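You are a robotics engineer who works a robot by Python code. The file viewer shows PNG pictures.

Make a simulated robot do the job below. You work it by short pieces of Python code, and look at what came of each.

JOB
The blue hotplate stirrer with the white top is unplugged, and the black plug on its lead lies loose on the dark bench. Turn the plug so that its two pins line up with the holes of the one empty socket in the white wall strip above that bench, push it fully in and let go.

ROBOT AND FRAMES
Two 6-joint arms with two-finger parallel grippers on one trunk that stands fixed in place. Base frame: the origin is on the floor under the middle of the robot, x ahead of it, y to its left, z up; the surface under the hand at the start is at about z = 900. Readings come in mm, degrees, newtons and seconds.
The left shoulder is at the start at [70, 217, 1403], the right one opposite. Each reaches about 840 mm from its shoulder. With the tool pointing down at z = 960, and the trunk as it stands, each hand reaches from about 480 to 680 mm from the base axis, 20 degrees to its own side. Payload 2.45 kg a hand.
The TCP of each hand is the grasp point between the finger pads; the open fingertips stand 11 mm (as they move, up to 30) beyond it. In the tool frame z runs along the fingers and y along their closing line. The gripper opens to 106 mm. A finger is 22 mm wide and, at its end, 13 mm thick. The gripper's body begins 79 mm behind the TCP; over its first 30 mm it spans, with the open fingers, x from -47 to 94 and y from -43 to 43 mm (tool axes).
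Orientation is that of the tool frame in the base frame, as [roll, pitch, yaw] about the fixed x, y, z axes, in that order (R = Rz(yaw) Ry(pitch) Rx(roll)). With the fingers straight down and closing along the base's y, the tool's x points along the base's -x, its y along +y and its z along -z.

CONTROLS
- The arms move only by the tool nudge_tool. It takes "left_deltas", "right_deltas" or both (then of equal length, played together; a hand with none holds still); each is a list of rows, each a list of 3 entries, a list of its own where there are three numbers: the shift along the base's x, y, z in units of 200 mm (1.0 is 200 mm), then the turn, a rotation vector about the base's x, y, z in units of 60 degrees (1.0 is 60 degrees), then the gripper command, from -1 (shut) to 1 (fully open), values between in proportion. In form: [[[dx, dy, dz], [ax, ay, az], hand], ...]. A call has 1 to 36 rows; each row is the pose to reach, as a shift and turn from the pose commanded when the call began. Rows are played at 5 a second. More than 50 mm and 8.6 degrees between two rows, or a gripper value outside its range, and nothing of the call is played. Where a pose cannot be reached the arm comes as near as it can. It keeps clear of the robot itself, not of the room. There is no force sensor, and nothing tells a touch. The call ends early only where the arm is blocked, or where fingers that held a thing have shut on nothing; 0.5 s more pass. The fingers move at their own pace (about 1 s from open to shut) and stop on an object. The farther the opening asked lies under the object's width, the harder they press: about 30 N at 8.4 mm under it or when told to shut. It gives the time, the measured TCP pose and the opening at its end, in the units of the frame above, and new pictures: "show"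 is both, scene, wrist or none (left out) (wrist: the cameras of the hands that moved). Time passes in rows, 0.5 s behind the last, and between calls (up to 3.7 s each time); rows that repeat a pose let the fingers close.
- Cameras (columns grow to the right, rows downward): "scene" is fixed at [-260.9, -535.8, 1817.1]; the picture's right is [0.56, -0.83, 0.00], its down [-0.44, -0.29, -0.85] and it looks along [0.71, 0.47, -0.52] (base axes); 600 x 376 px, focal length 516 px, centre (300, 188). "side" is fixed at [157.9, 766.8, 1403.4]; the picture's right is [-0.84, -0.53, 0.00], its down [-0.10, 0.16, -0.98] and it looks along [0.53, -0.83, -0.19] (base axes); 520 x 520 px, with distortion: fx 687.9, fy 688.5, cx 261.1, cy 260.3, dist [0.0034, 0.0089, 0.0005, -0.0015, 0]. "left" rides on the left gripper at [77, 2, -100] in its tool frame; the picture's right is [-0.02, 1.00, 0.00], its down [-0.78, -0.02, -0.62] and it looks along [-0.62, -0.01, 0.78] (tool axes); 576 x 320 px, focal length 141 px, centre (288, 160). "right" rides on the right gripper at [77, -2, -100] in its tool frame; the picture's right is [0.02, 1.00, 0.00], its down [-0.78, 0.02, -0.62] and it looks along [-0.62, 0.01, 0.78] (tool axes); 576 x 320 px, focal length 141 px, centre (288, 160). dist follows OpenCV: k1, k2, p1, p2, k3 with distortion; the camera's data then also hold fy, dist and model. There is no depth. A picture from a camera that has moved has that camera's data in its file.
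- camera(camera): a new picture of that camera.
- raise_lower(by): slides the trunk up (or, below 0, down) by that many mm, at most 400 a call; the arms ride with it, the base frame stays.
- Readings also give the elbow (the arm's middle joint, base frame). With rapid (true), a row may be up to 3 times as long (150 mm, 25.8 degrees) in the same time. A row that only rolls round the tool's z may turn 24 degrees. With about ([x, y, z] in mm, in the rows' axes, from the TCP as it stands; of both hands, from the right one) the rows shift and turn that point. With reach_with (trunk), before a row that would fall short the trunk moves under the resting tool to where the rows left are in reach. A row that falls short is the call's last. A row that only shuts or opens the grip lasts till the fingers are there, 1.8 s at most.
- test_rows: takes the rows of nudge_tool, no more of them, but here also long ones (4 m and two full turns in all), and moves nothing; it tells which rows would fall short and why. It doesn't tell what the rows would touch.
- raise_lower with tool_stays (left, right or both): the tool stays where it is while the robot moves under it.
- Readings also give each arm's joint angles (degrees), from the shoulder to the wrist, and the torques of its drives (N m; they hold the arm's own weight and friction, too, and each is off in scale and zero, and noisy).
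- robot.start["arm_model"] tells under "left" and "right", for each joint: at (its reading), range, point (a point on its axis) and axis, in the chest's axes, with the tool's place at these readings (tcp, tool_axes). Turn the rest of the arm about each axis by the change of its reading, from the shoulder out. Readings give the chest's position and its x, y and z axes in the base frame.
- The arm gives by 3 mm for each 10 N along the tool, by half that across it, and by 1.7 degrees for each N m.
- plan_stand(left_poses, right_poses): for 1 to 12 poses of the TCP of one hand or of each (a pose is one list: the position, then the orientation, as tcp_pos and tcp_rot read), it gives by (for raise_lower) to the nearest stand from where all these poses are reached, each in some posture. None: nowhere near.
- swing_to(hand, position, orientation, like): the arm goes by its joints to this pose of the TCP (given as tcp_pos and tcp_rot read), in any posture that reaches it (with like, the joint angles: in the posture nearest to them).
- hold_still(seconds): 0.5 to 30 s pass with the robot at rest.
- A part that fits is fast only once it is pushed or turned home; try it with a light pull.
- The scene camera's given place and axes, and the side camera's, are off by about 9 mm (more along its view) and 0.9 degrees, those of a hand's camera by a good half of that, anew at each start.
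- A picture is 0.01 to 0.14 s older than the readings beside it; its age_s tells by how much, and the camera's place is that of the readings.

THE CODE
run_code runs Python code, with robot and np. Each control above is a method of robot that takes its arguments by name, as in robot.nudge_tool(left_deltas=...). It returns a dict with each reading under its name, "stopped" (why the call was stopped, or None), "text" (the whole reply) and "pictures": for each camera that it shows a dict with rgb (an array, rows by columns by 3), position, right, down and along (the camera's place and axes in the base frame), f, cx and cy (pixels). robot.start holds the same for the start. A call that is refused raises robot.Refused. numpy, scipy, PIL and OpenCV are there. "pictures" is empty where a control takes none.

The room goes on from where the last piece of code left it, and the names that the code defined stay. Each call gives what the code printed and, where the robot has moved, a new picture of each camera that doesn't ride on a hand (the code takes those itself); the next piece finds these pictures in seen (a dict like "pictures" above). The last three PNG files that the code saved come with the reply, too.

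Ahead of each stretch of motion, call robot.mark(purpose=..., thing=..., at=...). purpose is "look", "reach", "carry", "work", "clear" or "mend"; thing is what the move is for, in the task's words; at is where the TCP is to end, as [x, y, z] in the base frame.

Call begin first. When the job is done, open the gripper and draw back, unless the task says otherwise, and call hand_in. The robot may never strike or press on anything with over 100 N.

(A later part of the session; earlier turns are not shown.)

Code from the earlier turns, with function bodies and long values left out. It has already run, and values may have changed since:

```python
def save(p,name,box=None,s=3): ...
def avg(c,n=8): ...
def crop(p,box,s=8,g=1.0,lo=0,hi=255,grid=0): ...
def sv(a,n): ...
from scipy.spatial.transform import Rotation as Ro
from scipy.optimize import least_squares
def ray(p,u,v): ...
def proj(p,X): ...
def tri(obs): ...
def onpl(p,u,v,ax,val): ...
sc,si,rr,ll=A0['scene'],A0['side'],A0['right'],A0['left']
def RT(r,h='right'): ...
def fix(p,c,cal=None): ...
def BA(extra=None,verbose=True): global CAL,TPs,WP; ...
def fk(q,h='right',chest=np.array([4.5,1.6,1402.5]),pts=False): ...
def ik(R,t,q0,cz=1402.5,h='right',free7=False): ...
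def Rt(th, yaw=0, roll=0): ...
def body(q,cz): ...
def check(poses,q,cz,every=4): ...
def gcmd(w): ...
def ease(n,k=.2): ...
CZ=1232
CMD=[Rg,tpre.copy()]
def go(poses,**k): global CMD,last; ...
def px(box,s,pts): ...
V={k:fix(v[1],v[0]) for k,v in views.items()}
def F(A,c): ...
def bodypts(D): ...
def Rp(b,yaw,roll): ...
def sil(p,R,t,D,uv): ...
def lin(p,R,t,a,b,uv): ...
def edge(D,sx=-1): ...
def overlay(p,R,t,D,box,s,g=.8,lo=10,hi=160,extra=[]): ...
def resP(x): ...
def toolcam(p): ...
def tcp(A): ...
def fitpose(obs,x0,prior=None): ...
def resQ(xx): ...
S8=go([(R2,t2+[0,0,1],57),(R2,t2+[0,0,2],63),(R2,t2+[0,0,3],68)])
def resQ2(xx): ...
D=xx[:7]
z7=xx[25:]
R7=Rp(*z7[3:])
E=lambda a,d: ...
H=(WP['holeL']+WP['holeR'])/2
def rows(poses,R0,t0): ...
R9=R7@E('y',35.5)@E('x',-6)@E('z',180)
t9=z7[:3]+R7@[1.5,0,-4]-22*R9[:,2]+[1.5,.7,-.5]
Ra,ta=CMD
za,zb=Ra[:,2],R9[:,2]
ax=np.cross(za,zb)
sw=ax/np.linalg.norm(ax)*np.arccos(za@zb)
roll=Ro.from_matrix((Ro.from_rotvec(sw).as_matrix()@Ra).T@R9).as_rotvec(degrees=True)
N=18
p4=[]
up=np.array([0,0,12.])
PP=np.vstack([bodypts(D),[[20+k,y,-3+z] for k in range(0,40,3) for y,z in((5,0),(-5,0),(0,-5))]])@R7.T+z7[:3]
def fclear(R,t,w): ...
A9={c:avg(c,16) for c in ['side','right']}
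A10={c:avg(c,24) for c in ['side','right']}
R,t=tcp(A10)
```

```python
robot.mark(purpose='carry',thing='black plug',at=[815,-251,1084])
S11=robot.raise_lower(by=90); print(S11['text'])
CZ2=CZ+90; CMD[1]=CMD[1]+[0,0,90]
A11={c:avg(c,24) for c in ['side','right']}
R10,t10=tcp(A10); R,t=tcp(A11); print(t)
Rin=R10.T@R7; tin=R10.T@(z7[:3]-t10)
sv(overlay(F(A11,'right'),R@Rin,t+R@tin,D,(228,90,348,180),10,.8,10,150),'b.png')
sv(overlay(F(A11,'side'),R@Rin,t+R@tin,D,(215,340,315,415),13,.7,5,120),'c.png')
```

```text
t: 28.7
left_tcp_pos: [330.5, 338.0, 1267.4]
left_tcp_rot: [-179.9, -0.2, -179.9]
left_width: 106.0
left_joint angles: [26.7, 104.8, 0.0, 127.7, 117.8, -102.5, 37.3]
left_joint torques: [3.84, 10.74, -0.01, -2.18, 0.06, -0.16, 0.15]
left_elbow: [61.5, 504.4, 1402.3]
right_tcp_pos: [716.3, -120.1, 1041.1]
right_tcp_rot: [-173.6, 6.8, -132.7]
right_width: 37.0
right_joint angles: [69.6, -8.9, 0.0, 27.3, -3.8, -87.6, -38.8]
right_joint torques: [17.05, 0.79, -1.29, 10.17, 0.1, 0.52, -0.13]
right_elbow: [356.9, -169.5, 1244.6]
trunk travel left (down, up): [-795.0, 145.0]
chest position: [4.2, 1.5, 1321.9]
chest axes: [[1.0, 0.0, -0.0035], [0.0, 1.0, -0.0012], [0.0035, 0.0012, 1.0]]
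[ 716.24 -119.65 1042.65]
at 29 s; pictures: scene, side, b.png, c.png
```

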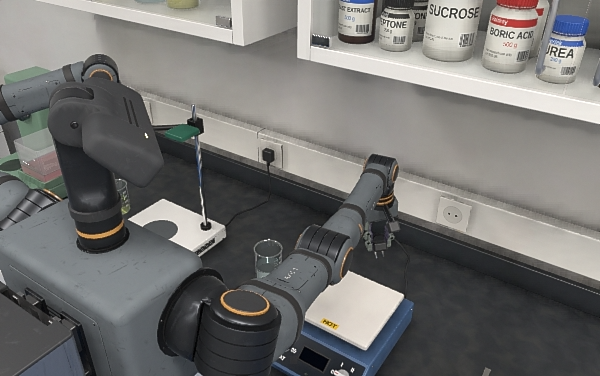

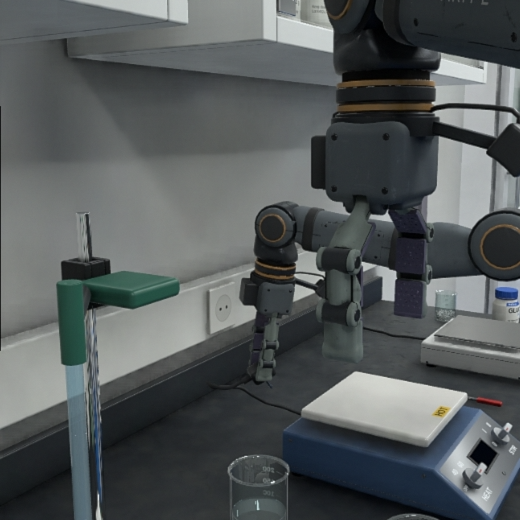

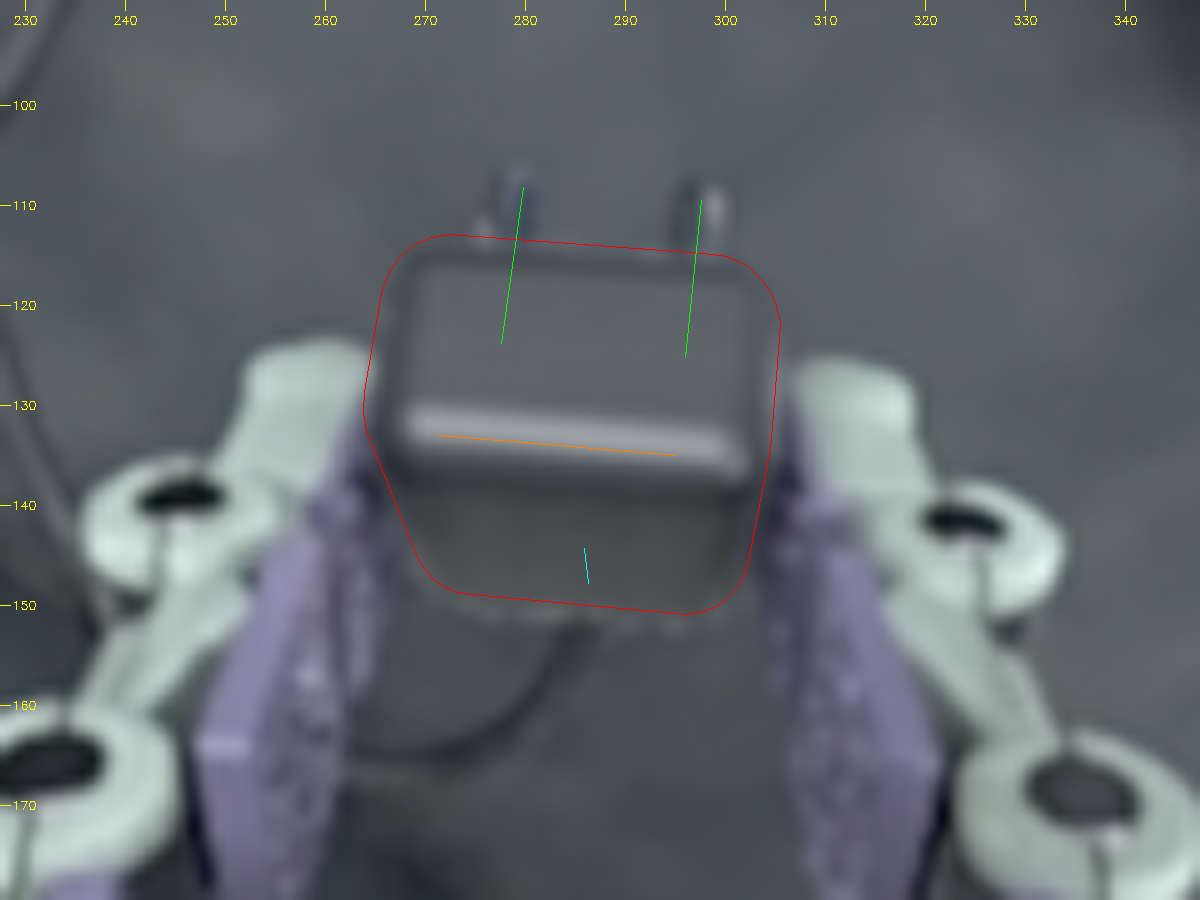

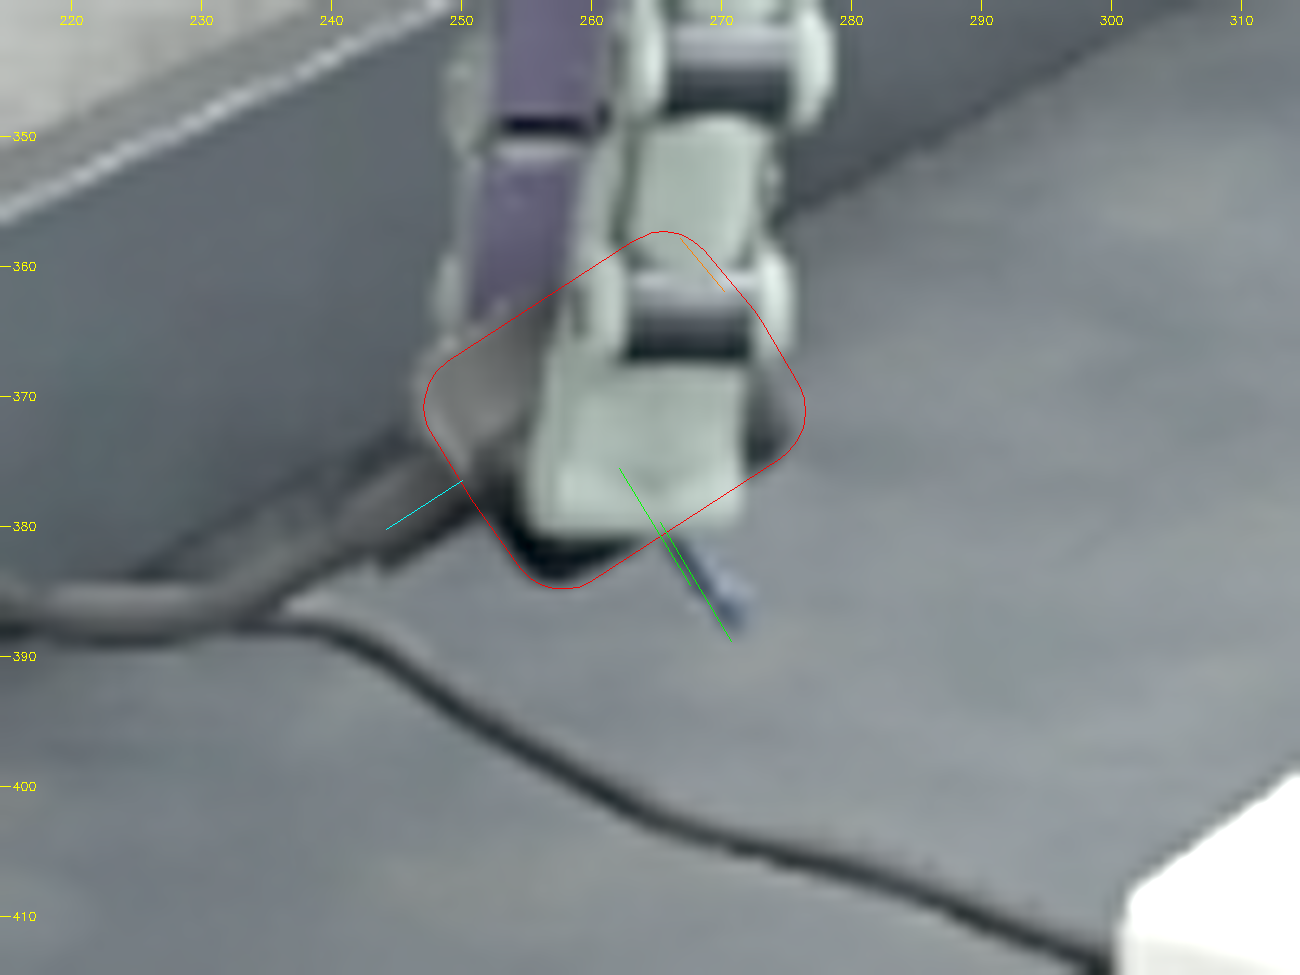

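```python
RS=np.array([[0,0,1],[0,1,0],[-1,0,0.]])
print(Ro.from_matrix(E('z',180)@Rin).as_euler('xyz',degrees=True),tin)
tip_t=tin+Rin@[D[4]-1,0,D[2]/2+D[5]]
RI=E('z',-.7)@RS@Rin.T
print(Ro.from_matrix(RI).as_euler('xyz',degrees=True),tip_t,H)
for dx in (-12,0,19,25,30):
    q,e,Pn=ik(RI,H+[dx,0,0]-RI@tip_t,[60,0,0,40,0,-30,170],CZ2,free7=True); print(dx,q,round(e,1))
tI=H+[-12,0,0]-RI@tip_t+[1,0,-1]
Ra,ta=CMD
za,zb=Ra[:,2],RI[:,2]; ax=np.cross(za,zb); sw=ax/np.linalg.norm(ax)*np.arccos(za@zb)
roll=Ro.from_matrix((Ro.from_rotvec(sw).as_matrix()@Ra).T@RI).as_rotvec(degrees=True)[2]%360; print(roll,tI)
N=31;p5=[]
for s in ease(N,.15):
    R=Ro.from_rotvec(sw*s).as_matrix()@Ra@E('z',roll*s); p5.append((R,ta+(tI-ta)*s,0))
check(p5,S11['right_joint angles'],CZ2,3)
print(robot.test_rows(right_deltas=rows(p5+[(RI,tI+[38,0,0],0)],*CMD))['text'])
```

```text
[  7.42 -35.33  -4.29] [ 3.72  0.48 26.38]
[-173.98  -54.44   -0.66] [20.   3.2 52. ] [ 881.56 -249.35 1069.56]
-12 [ 51.     6.22   0.    53.18  15.12 -50.82 171.03] 0.0
0 [ 54.62   5.92   0.    46.71  15.37 -48.08 169.91] 0.0
19 [ 62.15   5.48   0.    32.98  16.34 -42.12 167.32] 0.0
25 [ 65.73   5.33   0.    26.33  17.06 -39.17 165.89] 0.0
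30 [ 70.99   5.2    0.    16.42  18.52 -34.74 163.44] 0.0
224.64361472133376 [ 816.56 -251.   1082.56]
0 [ 717.02 -120.8  1041.8 ] [ 71.97  -8.81   0.    22.6   -3.48 -85.5  -37.77] 0.0
3 [ 723.13 -128.8  1044.3 ] [ 68.06  -8.12   0.    30.09  -3.64 -86.3  -25.12] 0.0
6 [ 734.38 -143.51 1048.91] [ 63.59  -6.72   0.    38.53  -3.11 -85.1   -1.57] 0.0
9 [ 745.74 -158.37 1053.56] [ 60.37  -5.16   0.    44.29  -1.92 -82.43  22.44] 0.0
12 [ 757.11 -173.24 1058.22] [ 57.82  -3.46   0.    48.46  -0.23 -78.88  46.57] 0.0
15 [ 768.48 -188.11 1062.87] [ 55.73  -1.66   0.    51.43   1.88 -74.64  70.75] 0.0
18 [ 779.85 -202.98 1067.53] [ 54.04   0.2    0.    53.34   4.36 -69.8   94.91] 0.0
21 [ 791.22 -217.85 1072.18] [ 52.71   2.1    0.    54.26   7.2  -64.39 118.91] 0.0
24 [ 802.59 -232.72 1076.83] [ 51.77   3.98   0.    54.17  10.43 -58.45 142.6 ] 0.0
27 [ 812.9  -246.2  1081.06] [ 51.3    5.63   0.    53.17  13.82 -52.63 163.6 ] 0.0
30 [ 816.56 -251.   1082.56] [ 51.23   6.19   0.    52.58  15.16 -50.46 170.9 ] 0.0
{'elbow': (117, 'knobs', 26), 'fore': (98, 'plate', 27), 'wrist': (158, 'plate', 29), 'body': (107, 'strip', 12), 'cam': (107, 'plate', 8), 'tip': (29, 'strip', 30)}
rows 32 max step 38.0 8.7
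every row is in reach
at 29 s; pictures: scene, side
```

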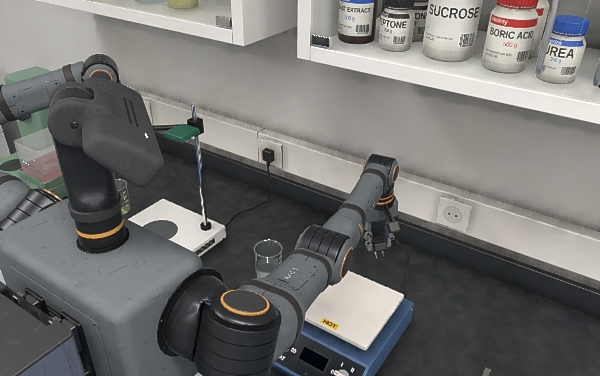

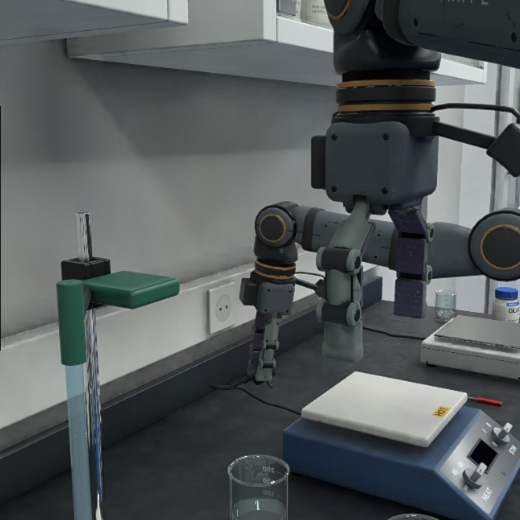

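```python
p5=[]
for s in ease(33,.15):
    R=Ro.from_rotvec(sw*s).as_matrix()@Ra@E('z',roll*s); p5.append((R,ta+(tI-ta)*s,0))
robot.mark(purpose='carry',thing='black plug',at=tI.tolist())
S12=go(p5)
A12={c:avg(c,24) for c in ['side','right','scene']}
R,t=tcp(A12); print(t)
HH=[WP['holeL'],WP['holeR']]
sv(overlay(F(A12,'right'),R@Rin,t+R@tin,D,(238,70,338,160),12,.7,10,230,HH),'a.png')
sv(crop(A12['right'],(263,85,313,125),24,.8,10,230,5),'b.png')
sv(overlay(F(A12,'side'),R@Rin,t+R@tin,D,(205,285,275,340),16,.7,5,200,HH),'c.png')
```

```text
rows 33 max step 6.0 8.2
stopped None cmd [ 816.56 -251.   1082.56] | ('tcp_pos', [813.9, -251.3, 1084.3]) ('tcp_rot', [-174.2, -54.4, -0.5]) ('width', 37.0) ('joint angles', [50.1, 6.4, 0.0, 54.9, 15.2, -51.3, 171.2]) ('joint torques', [16.98, 2.85, -0.67, 9.96, 0.38, 1.5, -0.14]) [4.2, 0.9, 1320.8]
[ 813.51 -251.42 1084.28]
at 36 s; pictures: scene, side, a.png, b.png, c.png
```

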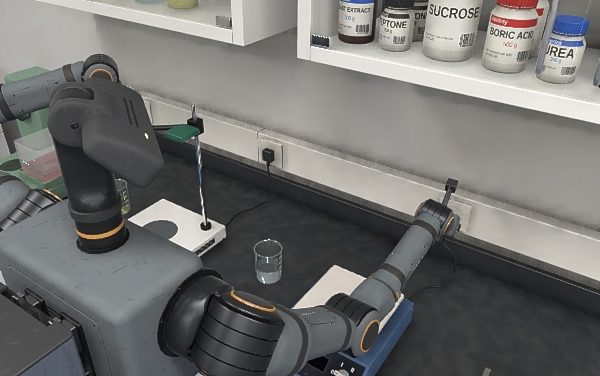

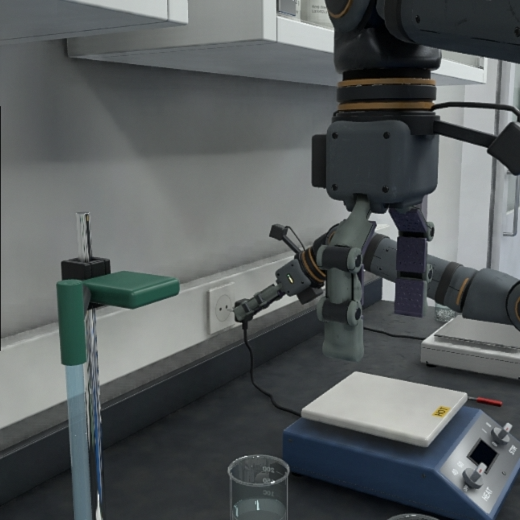

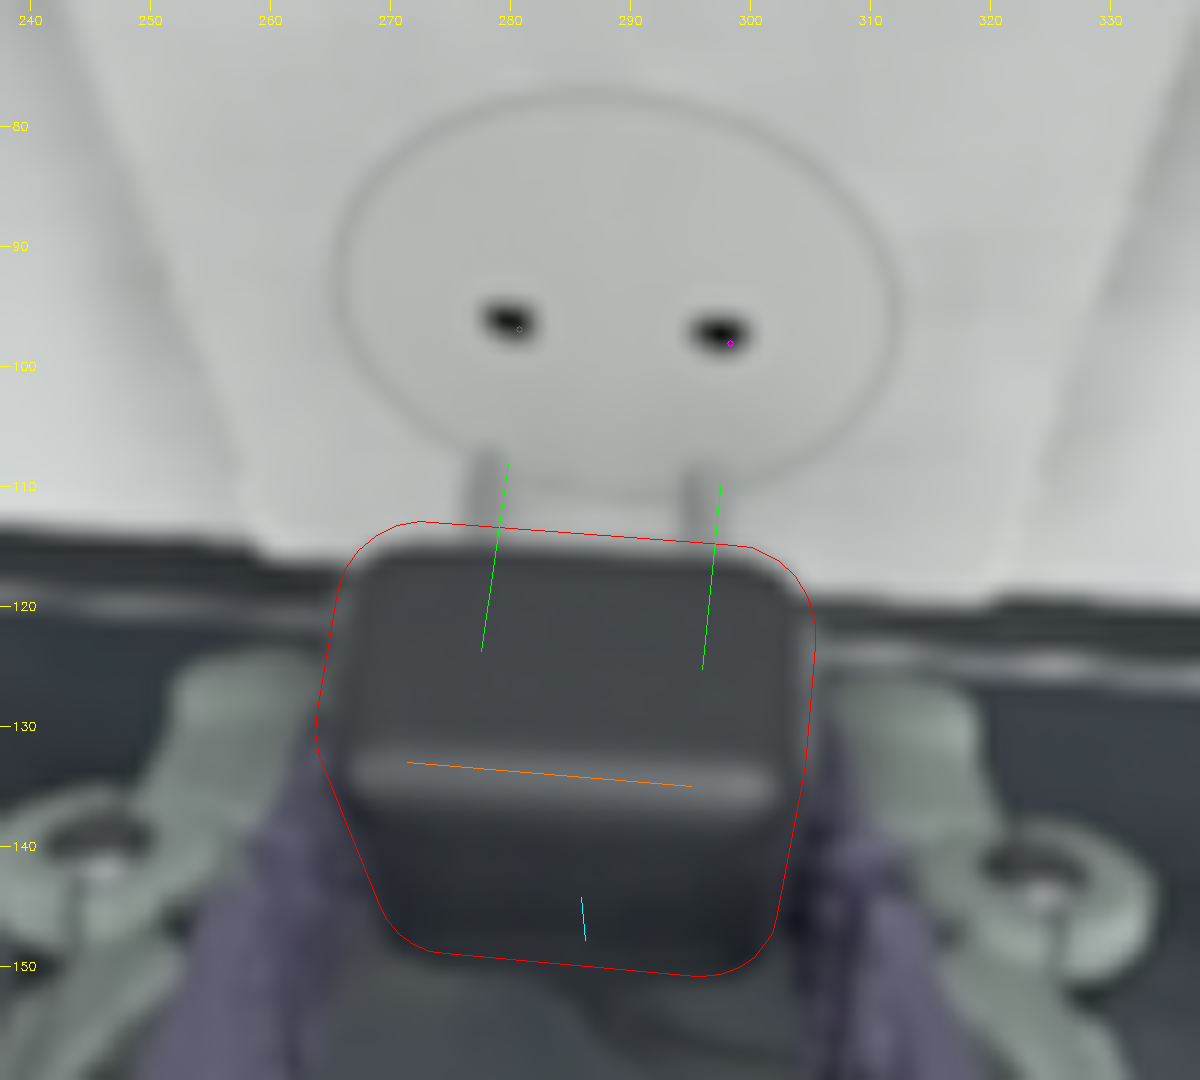

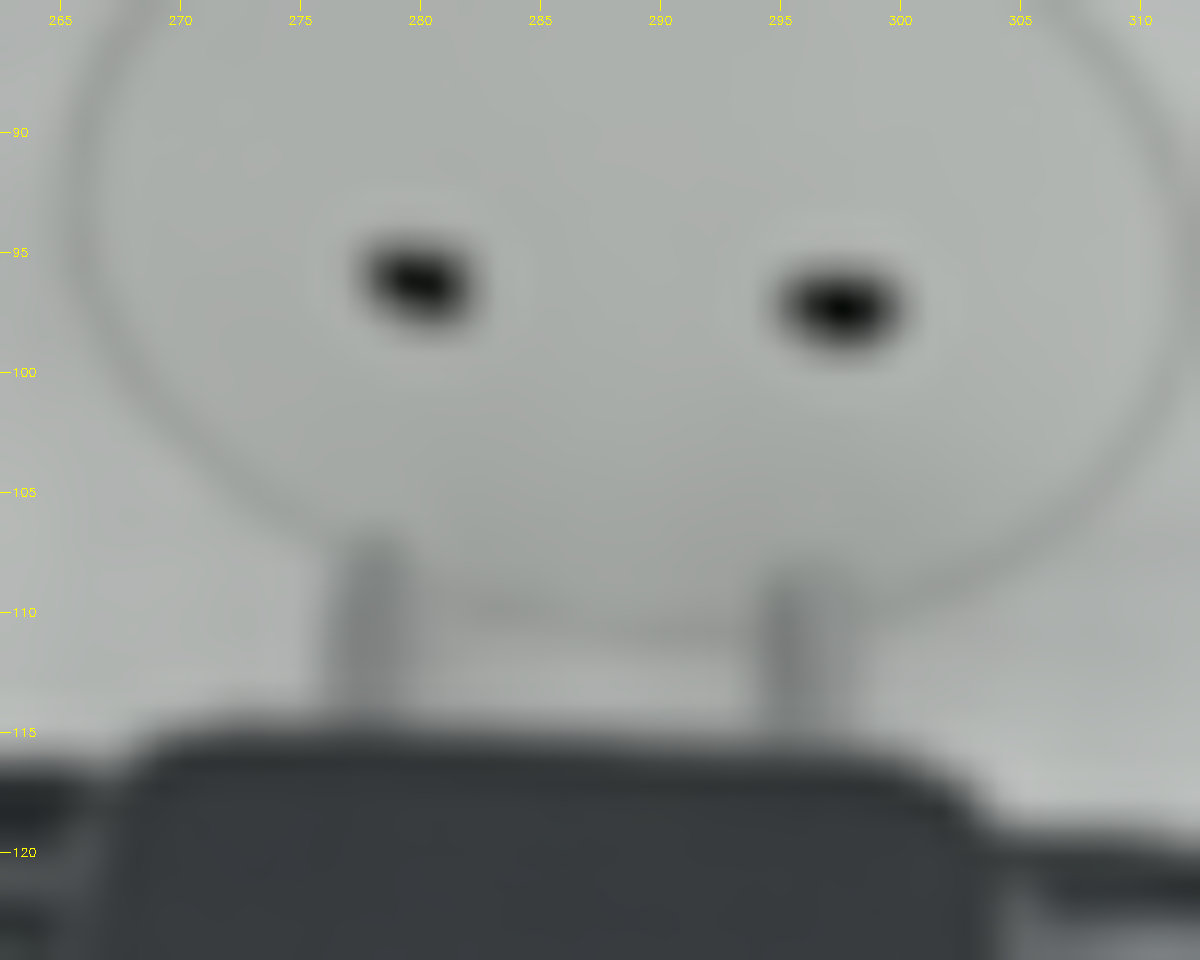

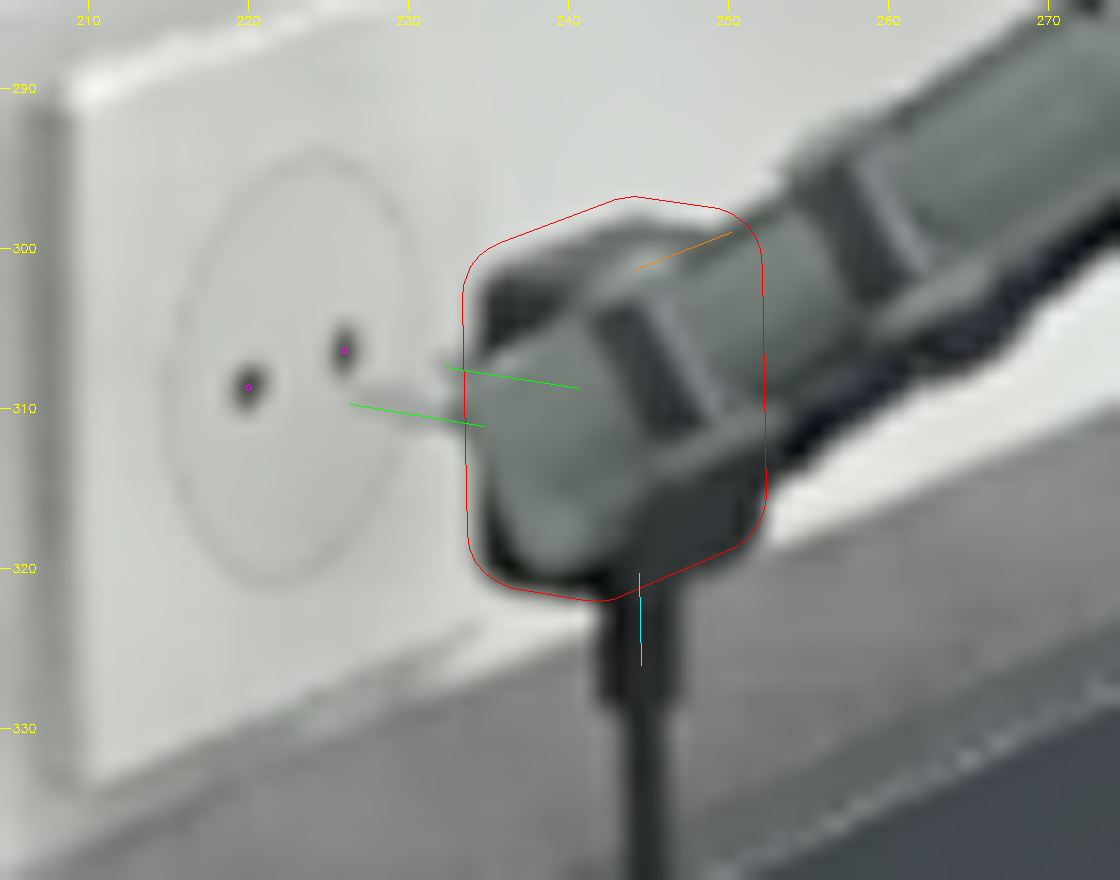

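```python
def gray(p): return np.asarray(p['rgb'],float).mean(2)
def blob(p,u,v,r=4):
    g=gray(p); u0,v0=int(round(u)),int(round(v)); a=g[v0-r:v0+r+1,u0-r:u0+r+1]
    bg=np.median(np.r_[a[0],a[-1],a[:,0],a[:,-1]]); w=np.clip(bg-a-8,0,None); yy,xx_=np.mgrid[-r:r+1,-r:r+1]
    return np.array([u0+(w*xx_).sum()/w.sum(),v0+(w*yy).sum()/w.sum()])
A12['right']=avg('right',60); A12['side']=avg('side',40)
hL,hR=blob(A12['right'],280,96),blob(A12['right'],297.5,97.3); sL,sR=blob(si,220,308.7,3),blob(si,226.1,306.4,3)
print(hL,hR,sL,sR)
g=gray(A12['right']); np.set_printoptions(linewidth=220)
print('   ',np.arange(273,302)); 
for v in range(104,118): print(v,g[v,273:302].round().astype(int))
gs=gray(A12['side']); g0=gray(si); k=np.median(gs[295:303,212:228]/g0[295:303,212:228]); d=gs-g0*k
print('   ',np.arange(222,238))
for v in range(304,315): print(v,d[v,222:238].round().astype(int))
# head edge of plug in hand camera, sub-pixel
def edgev(g,u,v0,v1):
    a=g[v0:v1+1,u]; dd=np.abs(np.diff(a)); dd=np.clip(dd-dd.max()*.25,0,None); return v0+.5+(dd*np.arange(len(dd))).sum()/dd.sum()
us=np.r_[272:275,281:293,299]; ev=np.array([edgev(g,u,111,120) for u in us]); print(ev,np.polyfit(us-285,ev,1))
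us=np.r_[60:250:5,330:520:5]; ev=np.array([edgev(g,u,int(117+(u-285)*.067-4),int(117+(u-285)*.067+3)) for u in us]); pf=np.polyfit(us-285,ev,1); print(pf,np.std(ev-np.polyval(pf,us-285)))
p=F(A12,'right'); print([onpl(p,u,np.polyval(pf,u-285),2,1025) for u in (60,285,520)])
sv(crop(dict(rgb=np.repeat(d[...,None],3,2)),(215,298,245,320),36,1,-60,20,5),'a.png')
sv(crop(A12['right'],(255,100,315,160),18,.7,20,130,5),'b.png')
sv(crop(A12['side'],(222,290,262,340),22,.7,5,200,5),'c.png')
```

```text
[280.02  96.33] [297.54  97.4 ] [220.06 308.73] [226.1  306.46]
    [273 274 275 276 277 278 279 280 281 282 283 284 285 286 287 288 289 290 291 292 293 294 295 296 297 298 299 300 301]
104 [136 139 139 139 139 138 138 138 137 137 137 137 138 138 139 139 139 138 138 137 137 137 137 137 137 138 139 140 140]
105 [133 135 137 138 139 138 138 137 136 135 135 136 136 137 137 137 137 137 136 136 135 135 135 136 136 136 137 138 139]
106 [138 134 133 135 136 134 134 136 135 134 134 134 135 135 136 136 136 136 135 134 133 133 134 135 136 135 135 136 137]
107 [145 142 137 131 125 119 122 132 134 132 132 133 133 134 135 135 135 134 134 133 132 132 132 132 132 133 134 135 136]
108 [148 148 144 133 118 108 113 125 130 131 131 132 132 133 134 135 134 134 133 132 131 128 123 122 124 128 132 133 132]
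109 [148 148 146 131 112 105 109 120 125 126 127 128 129 132 133 134 134 133 132 131 130 122 110 113 118 121 127 128 127]
110 [148 148 144 127 108 103 109 119 125 124 123 123 125 128 130 131 130 130 128 127 125 115 101 106 115 118 124 128 131]
111 [148 149 144 124 106 103 109 119 127 129 129 131 131 131 132 130 128 126 124 124 122 112  98 104 115 120 129 135 139]
112 [149 150 144 123 106 103 109 120 128 132 135 136 137 139 140 138 137 135 134 133 129 115  99 103 114 122 134 142 143]
113 [145 146 141 121 107 104 111 123 131 135 138 140 141 144 145 145 144 142 141 140 136 119 101 103 114 123 137 143 145]
114 [120 121 119 107  97  95 103 114 121 124 127 130 133 135 136 137 137 137 136 136 132 118 103 105 114 124 139 145 146]
115 [ 73  74  74  70  65  65  70  77  81  83  86  89  92  94  97  99 103 106 107 109 108 102  95  97 103 113 127 135 142]
116 [ 42  43  43  43  43  43  44  45  46  46  47  49  50  52  53  55  59  62  64  65  67  66  64  66  68  74  84  95 114]
117 [43 43 43 43 43 43 43 43 43 42 42 42 42 42 41 42 42 42 42 42 42 42 42 42 42 43 45 52 68]
    [222 223 224 225 226 227 228 229 230 231 232 233 234 235 236 237]
304 [  -2   -3   -4   -5   -4   -4   -3   -1   -2   -9   -7   -4  -46 -115 -130 -129]
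305 [  -3   -4   -5   -5   -3   -3   -3   -2   -4   -9   -7   -7  -52 -119 -135 -127]
306 [  -4   -5   -6   -6   -2   -3   -3   -3   -4   -7  -12  -21  -68 -122 -117  -94]
307 [ -5  -6  -6  -8  -3  -3  -3  -3  -4 -11 -36 -52 -83 -95 -62 -65]
308 [ -7  -7  -8  -9  -7  -8  -8  -8  -9 -13 -32 -63 -75 -70 -69 -79]
309 [ -8  -9  -9 -10 -15 -27 -29 -28 -24 -22 -18 -54 -72 -76 -80 -84]
310 [ -8  -9 -10 -11 -14 -27 -30 -31 -33 -41 -44 -79 -83 -80 -83 -83]
311 [ -8 -10 -11 -11 -11 -11 -13 -21 -32 -42 -49 -81 -88 -81 -83 -84]
312 [ -9 -10 -11 -12 -12 -12 -11 -12 -16 -14  -8 -27 -77 -86 -85 -87]
313 [ -9 -11 -12 -13 -13 -14 -13 -14 -16 -13  -8  -9 -58 -90 -89 -90]
314 [ -9 -11 -12 -14 -14 -14 -14 -19 -18 -15 -10  -9 -50 -96 -92 -91]
[114.66 114.58 114.59 114.96 114.95 114.97 115.   115.01 115.02 115.04 115.12 115.23 115.32 115.38 115.43 115.94] [  0.05 115.09]
[  0.07 116.34] 0.08862757102159648
[array([ 886.92,  105.62, 1025.  ]), array([ 886.85, -241.8 , 1025.  ]), array([ 886.8 , -546.01, 1025.  ])]
at 36 s; pictures: a.png, b.png, c.png
```

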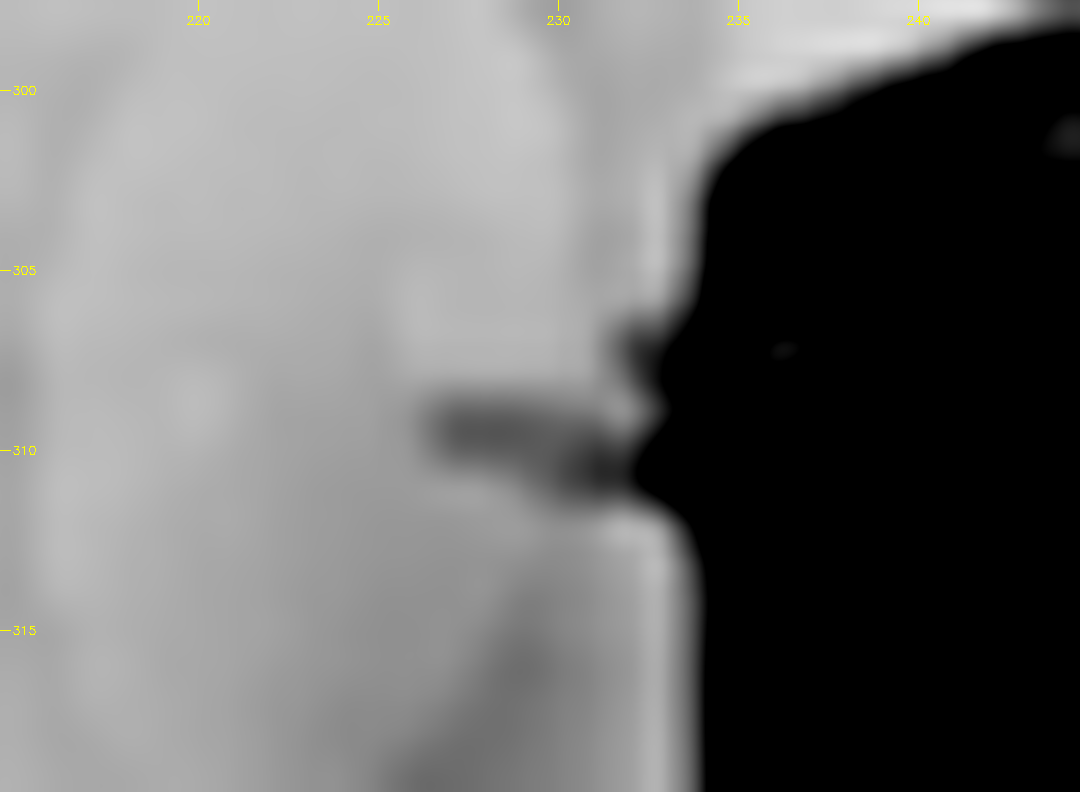

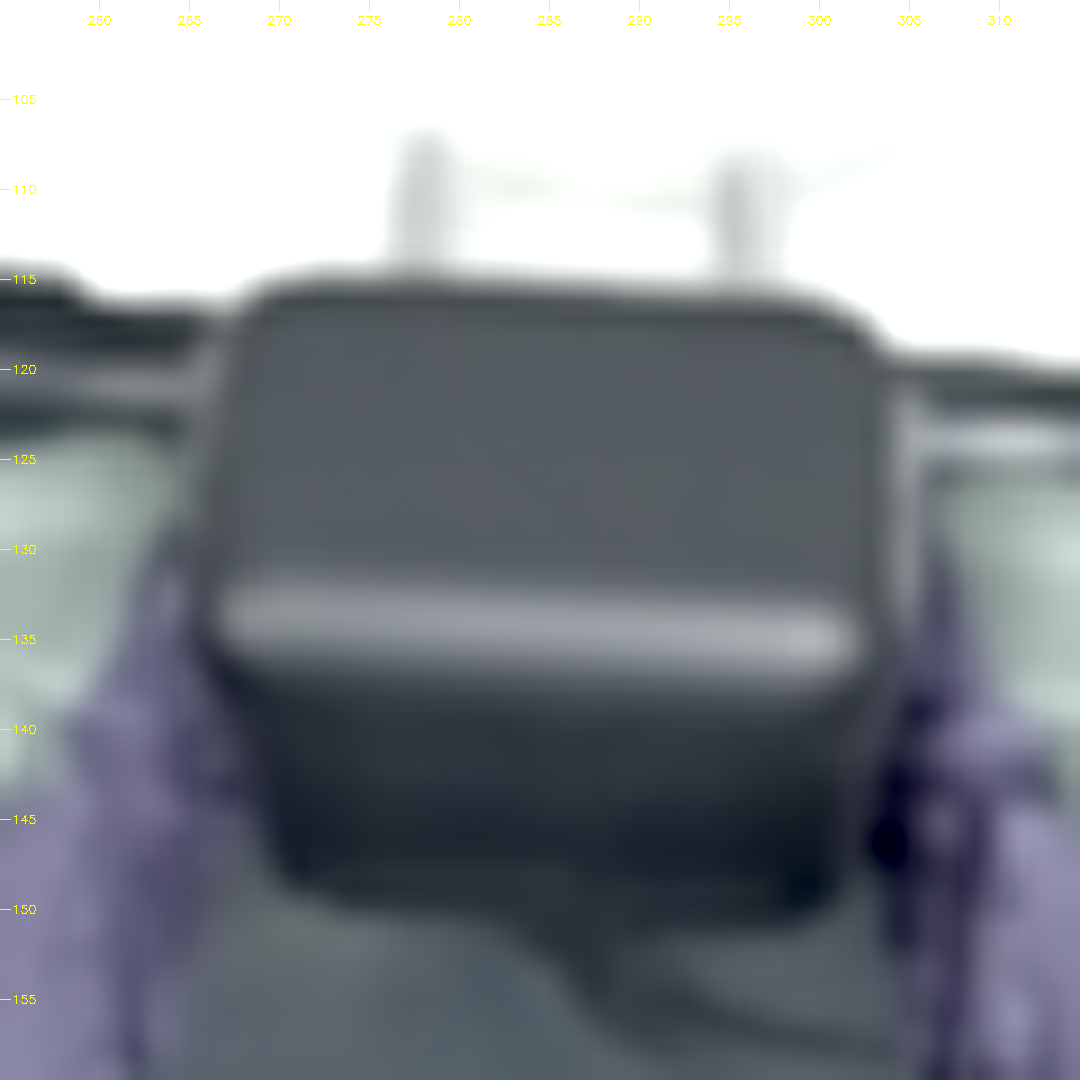

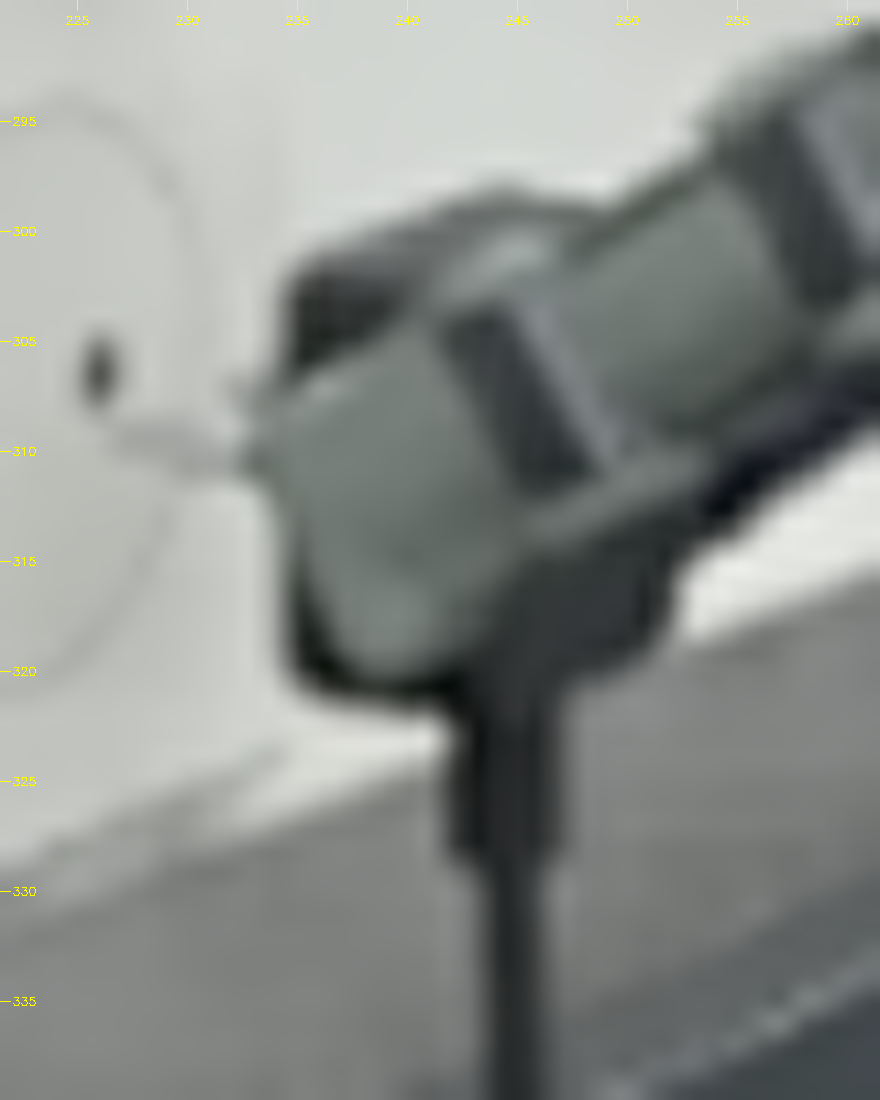

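```python
def anchor(p,uv):
    p=dict(p)
    for i in range(3):
        e=np.mean(uv,0)-proj(p,np.array(HH)).mean(0); z=(H-p['position'])@p['along']
        p['position']=p['position']-(e[0]*p['right']+e[1]*p['down'])*z/p['f']
    return p
HH=[H+[0,9.5,0],H-[0,9.5,0]]
pr=anchor(F(A12,'right'),[hL,hR]); ps=anchor(V['si0'],[sL,sR]); print(proj(pr,np.array(HH))-[hL,hR],pr['position']-F(A12,'right')['position'])
def f12(z):
    R=Ro.from_rotvec(z[3:6],degrees=True).as_matrix()@RS; D=z[6:]; t=H+z[:3]-R@[D[4],0,D[2]/2+D[5]]; o=[]
    o+=list(sil(pr,R,t,D,np.array([(273,114.6),(285,115.05),(297,115.75)]))/.15)
    o+=list(sil(pr,R,t,D,px((255,100),18,[(222,400),(200,580),(882,420),(888,600),(252,820),(860,820),(400,908),(760,935)]))/.5)
    o+=list(sil(ps,R,t,D,px((222,290),22,[(278,320),(278,620),(400,222),(540,192),(390,708),(680,560),(620,672)]))/.3)
    o+=list(lin(ps,R,t,[0,0,D[6]],[30,0,D[6]],px((222,290),22,[(505,740),(506,850)]))/.2)
    for y,tipr,lr,tips,ls_ in((9.5,(278.3,106.7),[(278.2,108),(277.9,112.5)],(226.3,309.4),[(227.5,309.5),(231,310.3)]),(-9.5,(296.3,107.9),[(296.2,109.5),(295.9,113)],(231.8,307.3),[(232.3,307.4)])):
        T=t+R@[D[4],y,D[2]/2+D[5]]
        o+=list((proj(pr,T)-tipr)/.3)+list((proj(ps,T)-tips)/.4)
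        o+=list(lin(pr,R,t,[D[4],y,0],[D[4],y,30],np.array(lr))/.15)+list(lin(ps,R,t,[D[4],y,0],[D[4],y,30],np.array(ls_))/.2)
    o+=list((D-[37,36,22,4,0,19,0])/[3,.7,2,1.5,1,1,2])
    return np.array(o)
s=least_squares(f12,np.r_[-13,0,0,0,0,0,37,36,22,4,0,19,0]); z12=s.x; print(s.cost,z12,np.sqrt(np.diag(np.linalg.inv(s.jac.T@s.jac))),sep='\n')
D2=z12[6:]; R12=Ro.from_rotvec(z12[3:6],degrees=True).as_matrix()@RS; t12=H+z12[:3]-R12@[D2[4],0,D2[2]/2+D2[5]]
R,t=tcp(A12); t=t+pr['position']-F(A12,'right')['position']
Rin=R.T@R12; tin=R.T@(t12-t); tip_t=R.T@(H+z12[:3]-t); print(tin,tip_t)
for y in(-18.5,-31,18.5,31): print('fingertip corner behind pin face',D2[2]/2-(Rin.T@(np.array([10.5,y,30])-tin))[2])
sv(overlay(pr,R12,t12,D2,(238,70,338,160),12,.7,10,230,HH),'a.png')
sv(overlay(ps|dict(rgb=A12['side']['rgb']),R12,t12,D2,(205,285,275,340),16,.7,5,200,HH),'c.png')
```

```text
[[ 0.06  0.01]
 [-0.06 -0.01]] [-0.63 -0.94 -0.23]
11.144362437454918
[-13.68   0.29   0.42   1.26  -0.6    1.97  38.18  34.5   23.45   5.08   0.61  19.85  -2.03]
[0.27 0.08 0.21 0.54 1.03 0.32 0.75 0.4  0.85 1.09 0.58 0.5  0.62]
[ 2.43  0.39 27.19] [20.59  1.68 52.98]
fingertip corner behind pin face 5.445106128618484
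fingertip corner behind pin face 5.945038516763594
fingertip corner behind pin face 3.9653062597089583
fingertip corner behind pin face 3.4653738715638482
at 36 s; pictures: a.png, c.png
```

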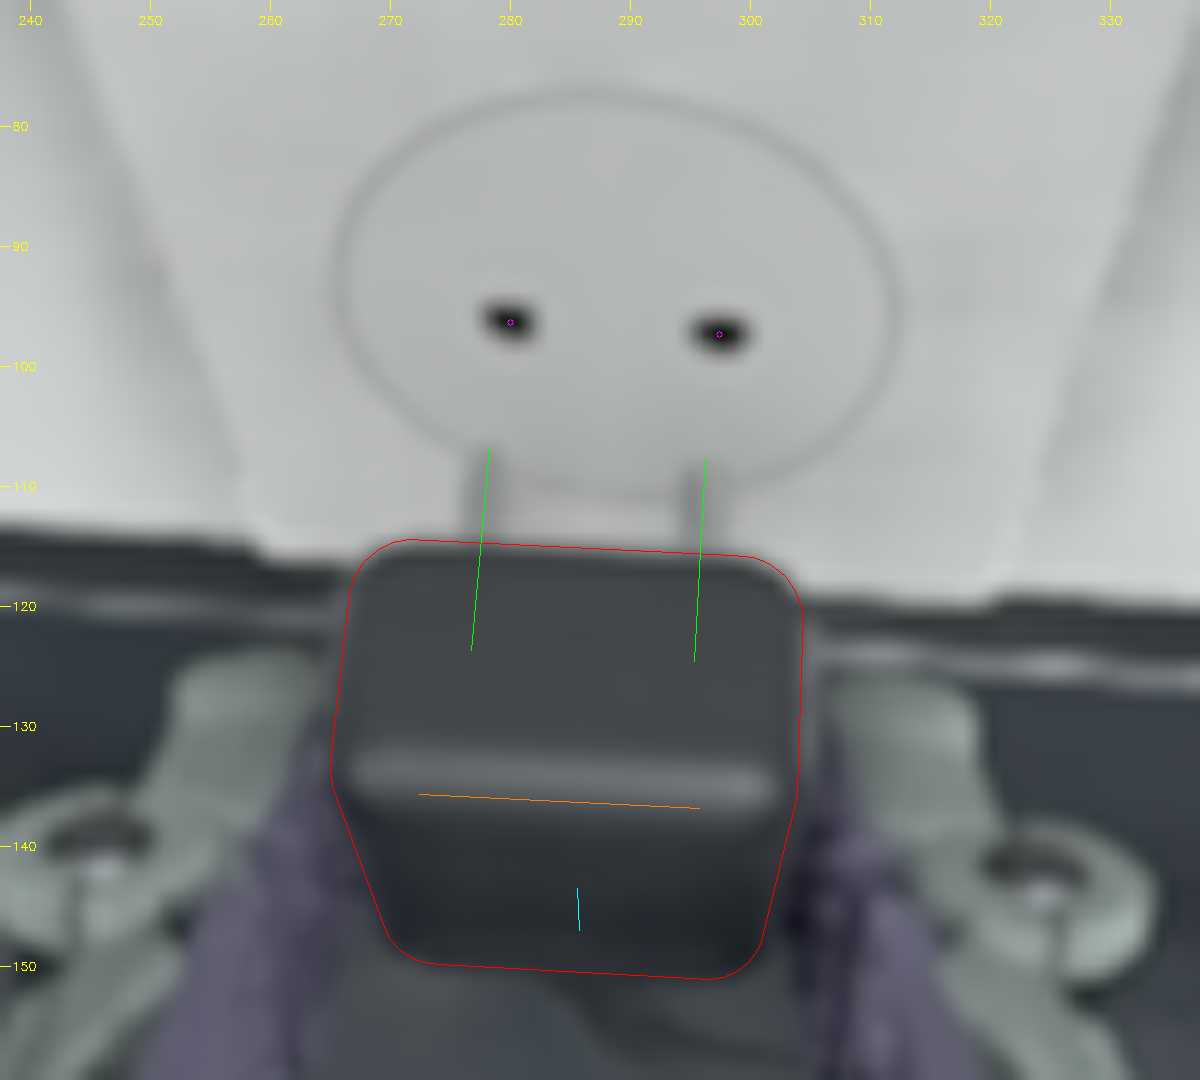

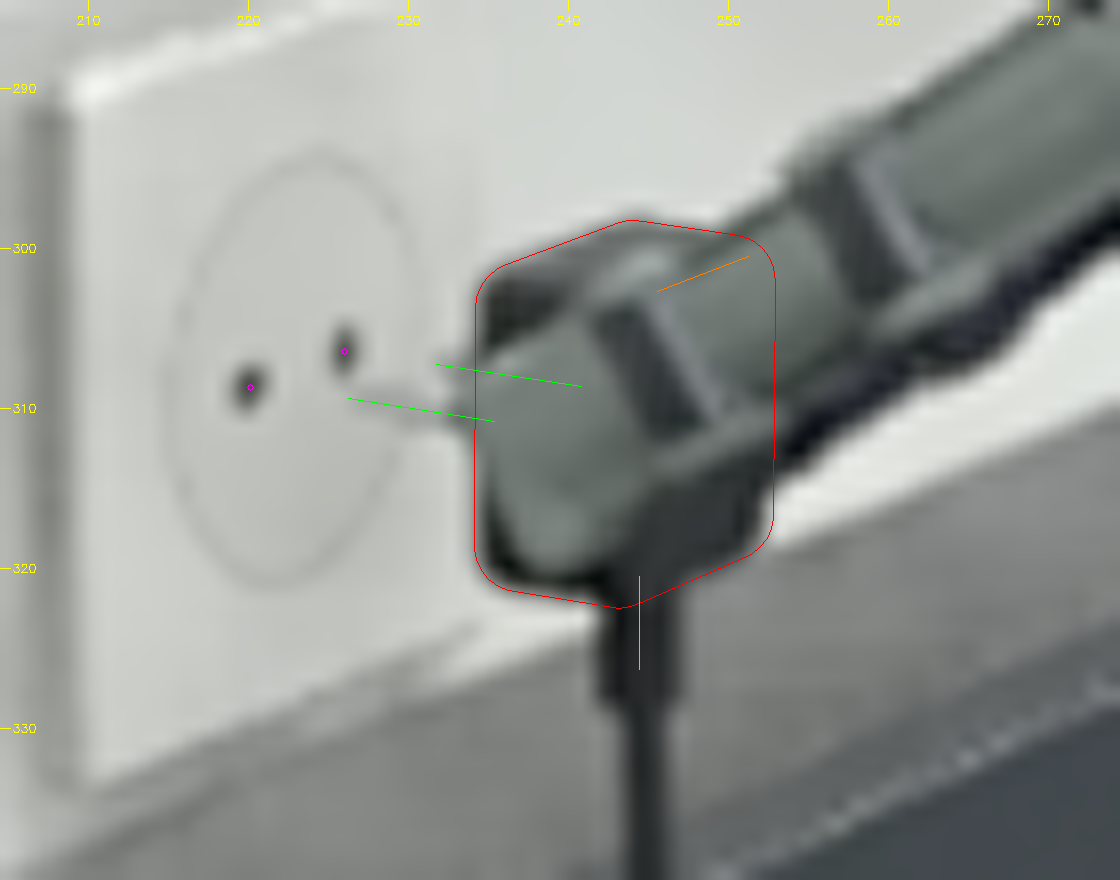

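```python
Rc0,tc0=CMD[0].copy(),CMD[1].copy(); Tc0=tc0+Rc0@tip_t
def pose(d,rv,w=0):
    R=Ro.from_rotvec(rv,degrees=True).as_matrix()@Rc0; return (R,Tc0+np.array(d)-R@tip_t,w)
d1=np.array([11,-.3,-.4]); rv1=np.array([-1,.3,-.8])
p6=[pose(d1*s,rv1*s) for s in (.3,.7,1)]
check(p6+[pose([36,-.3,-.4],[-1,.3,-1.9])],S12['right_joint angles'],CZ2,1)
robot.mark(purpose='work',thing='black plug',at=pose([34,-.3,-.4],rv1)[1].tolist())
S13=go(p6)
A13={c:avg(c,30) for c in ['side','right']}
def state(A,anch=True):
    p=F(A,'right'); R,t=tcp(A); off=pr['position']-F(A12,'right')['position']
    print('tip by readings',t+off+R@tip_t-H,'rot',Ro.from_matrix(R@Rin@RS.T).as_rotvec(degrees=True))
    p=dict(p); p['position']=p['position']+off
    return p,R@Rin,t+off+R@tin
p,R,t=state(A13)
sv(overlay(p,R,t,D2,(263,90,313,130),24,.8,10,230,HH),'a.png')
sv(overlay(ps|dict(rgb=A13['side']['rgb']),R,t,D2,(205,290,255,330),24,.7,5,200,HH),'c.png')
print(proj(p,np.array(HH)),[blob(A13['right'],*uv) for uv in proj(p,np.array(HH))])
```

```text
0 [ 819.87 -250.79 1082.54] [ 52.21   5.93   0.    50.93  14.48 -49.82 171.  ] 0.0
1 [ 824.29 -250.5  1082.51] [ 53.57   5.6    0.    48.61  13.58 -48.91 171.14] 0.0
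2 [ 827.6  -250.29 1082.49] [ 54.64   5.35   0.    46.76  12.9  -48.16 171.26] 0.0
3 [ 852.56 -249.23 1082.48] [ 65.26   4.41   0.    27.3   12.15 -39.25 170.32] 0.0
{'elbow': (121, 'knobs', 0), 'fore': (100, 'plate', 0), 'wrist': (129, 'strip', 3), 'body': (75, 'strip', 3), 'cam': (91, 'wall', 3), 'tip': (0, 'strip', 3)}
rows 3 max step 4.4 0.5
stopped None cmd [ 827.6  -250.29 1082.49] | ('tcp_pos', [825.1, -250.4, 1083.3]) ('tcp_rot', [-175.7, -54.0, -0.1]) ('width', 37.0) ('joint angles', [53.6, 5.5, 0.0, 48.9, 12.9, -49.0, 171.7]) ('joint torques', [17.0, 2.06, -0.8, 9.91, 0.33, 1.65, -0.04]) [4.2, 0.9, 1320.8]
tip by readings [-1.79 -1.34 -0.18] rot [ 0.41 -0.23  1.08]
[[277.23 105.19]
 [295.1  106.25]] [array([278.77, 105.73]), array([296.36, 106.86])]
at 38 s; pictures: scene, side, a.png, c.png
```

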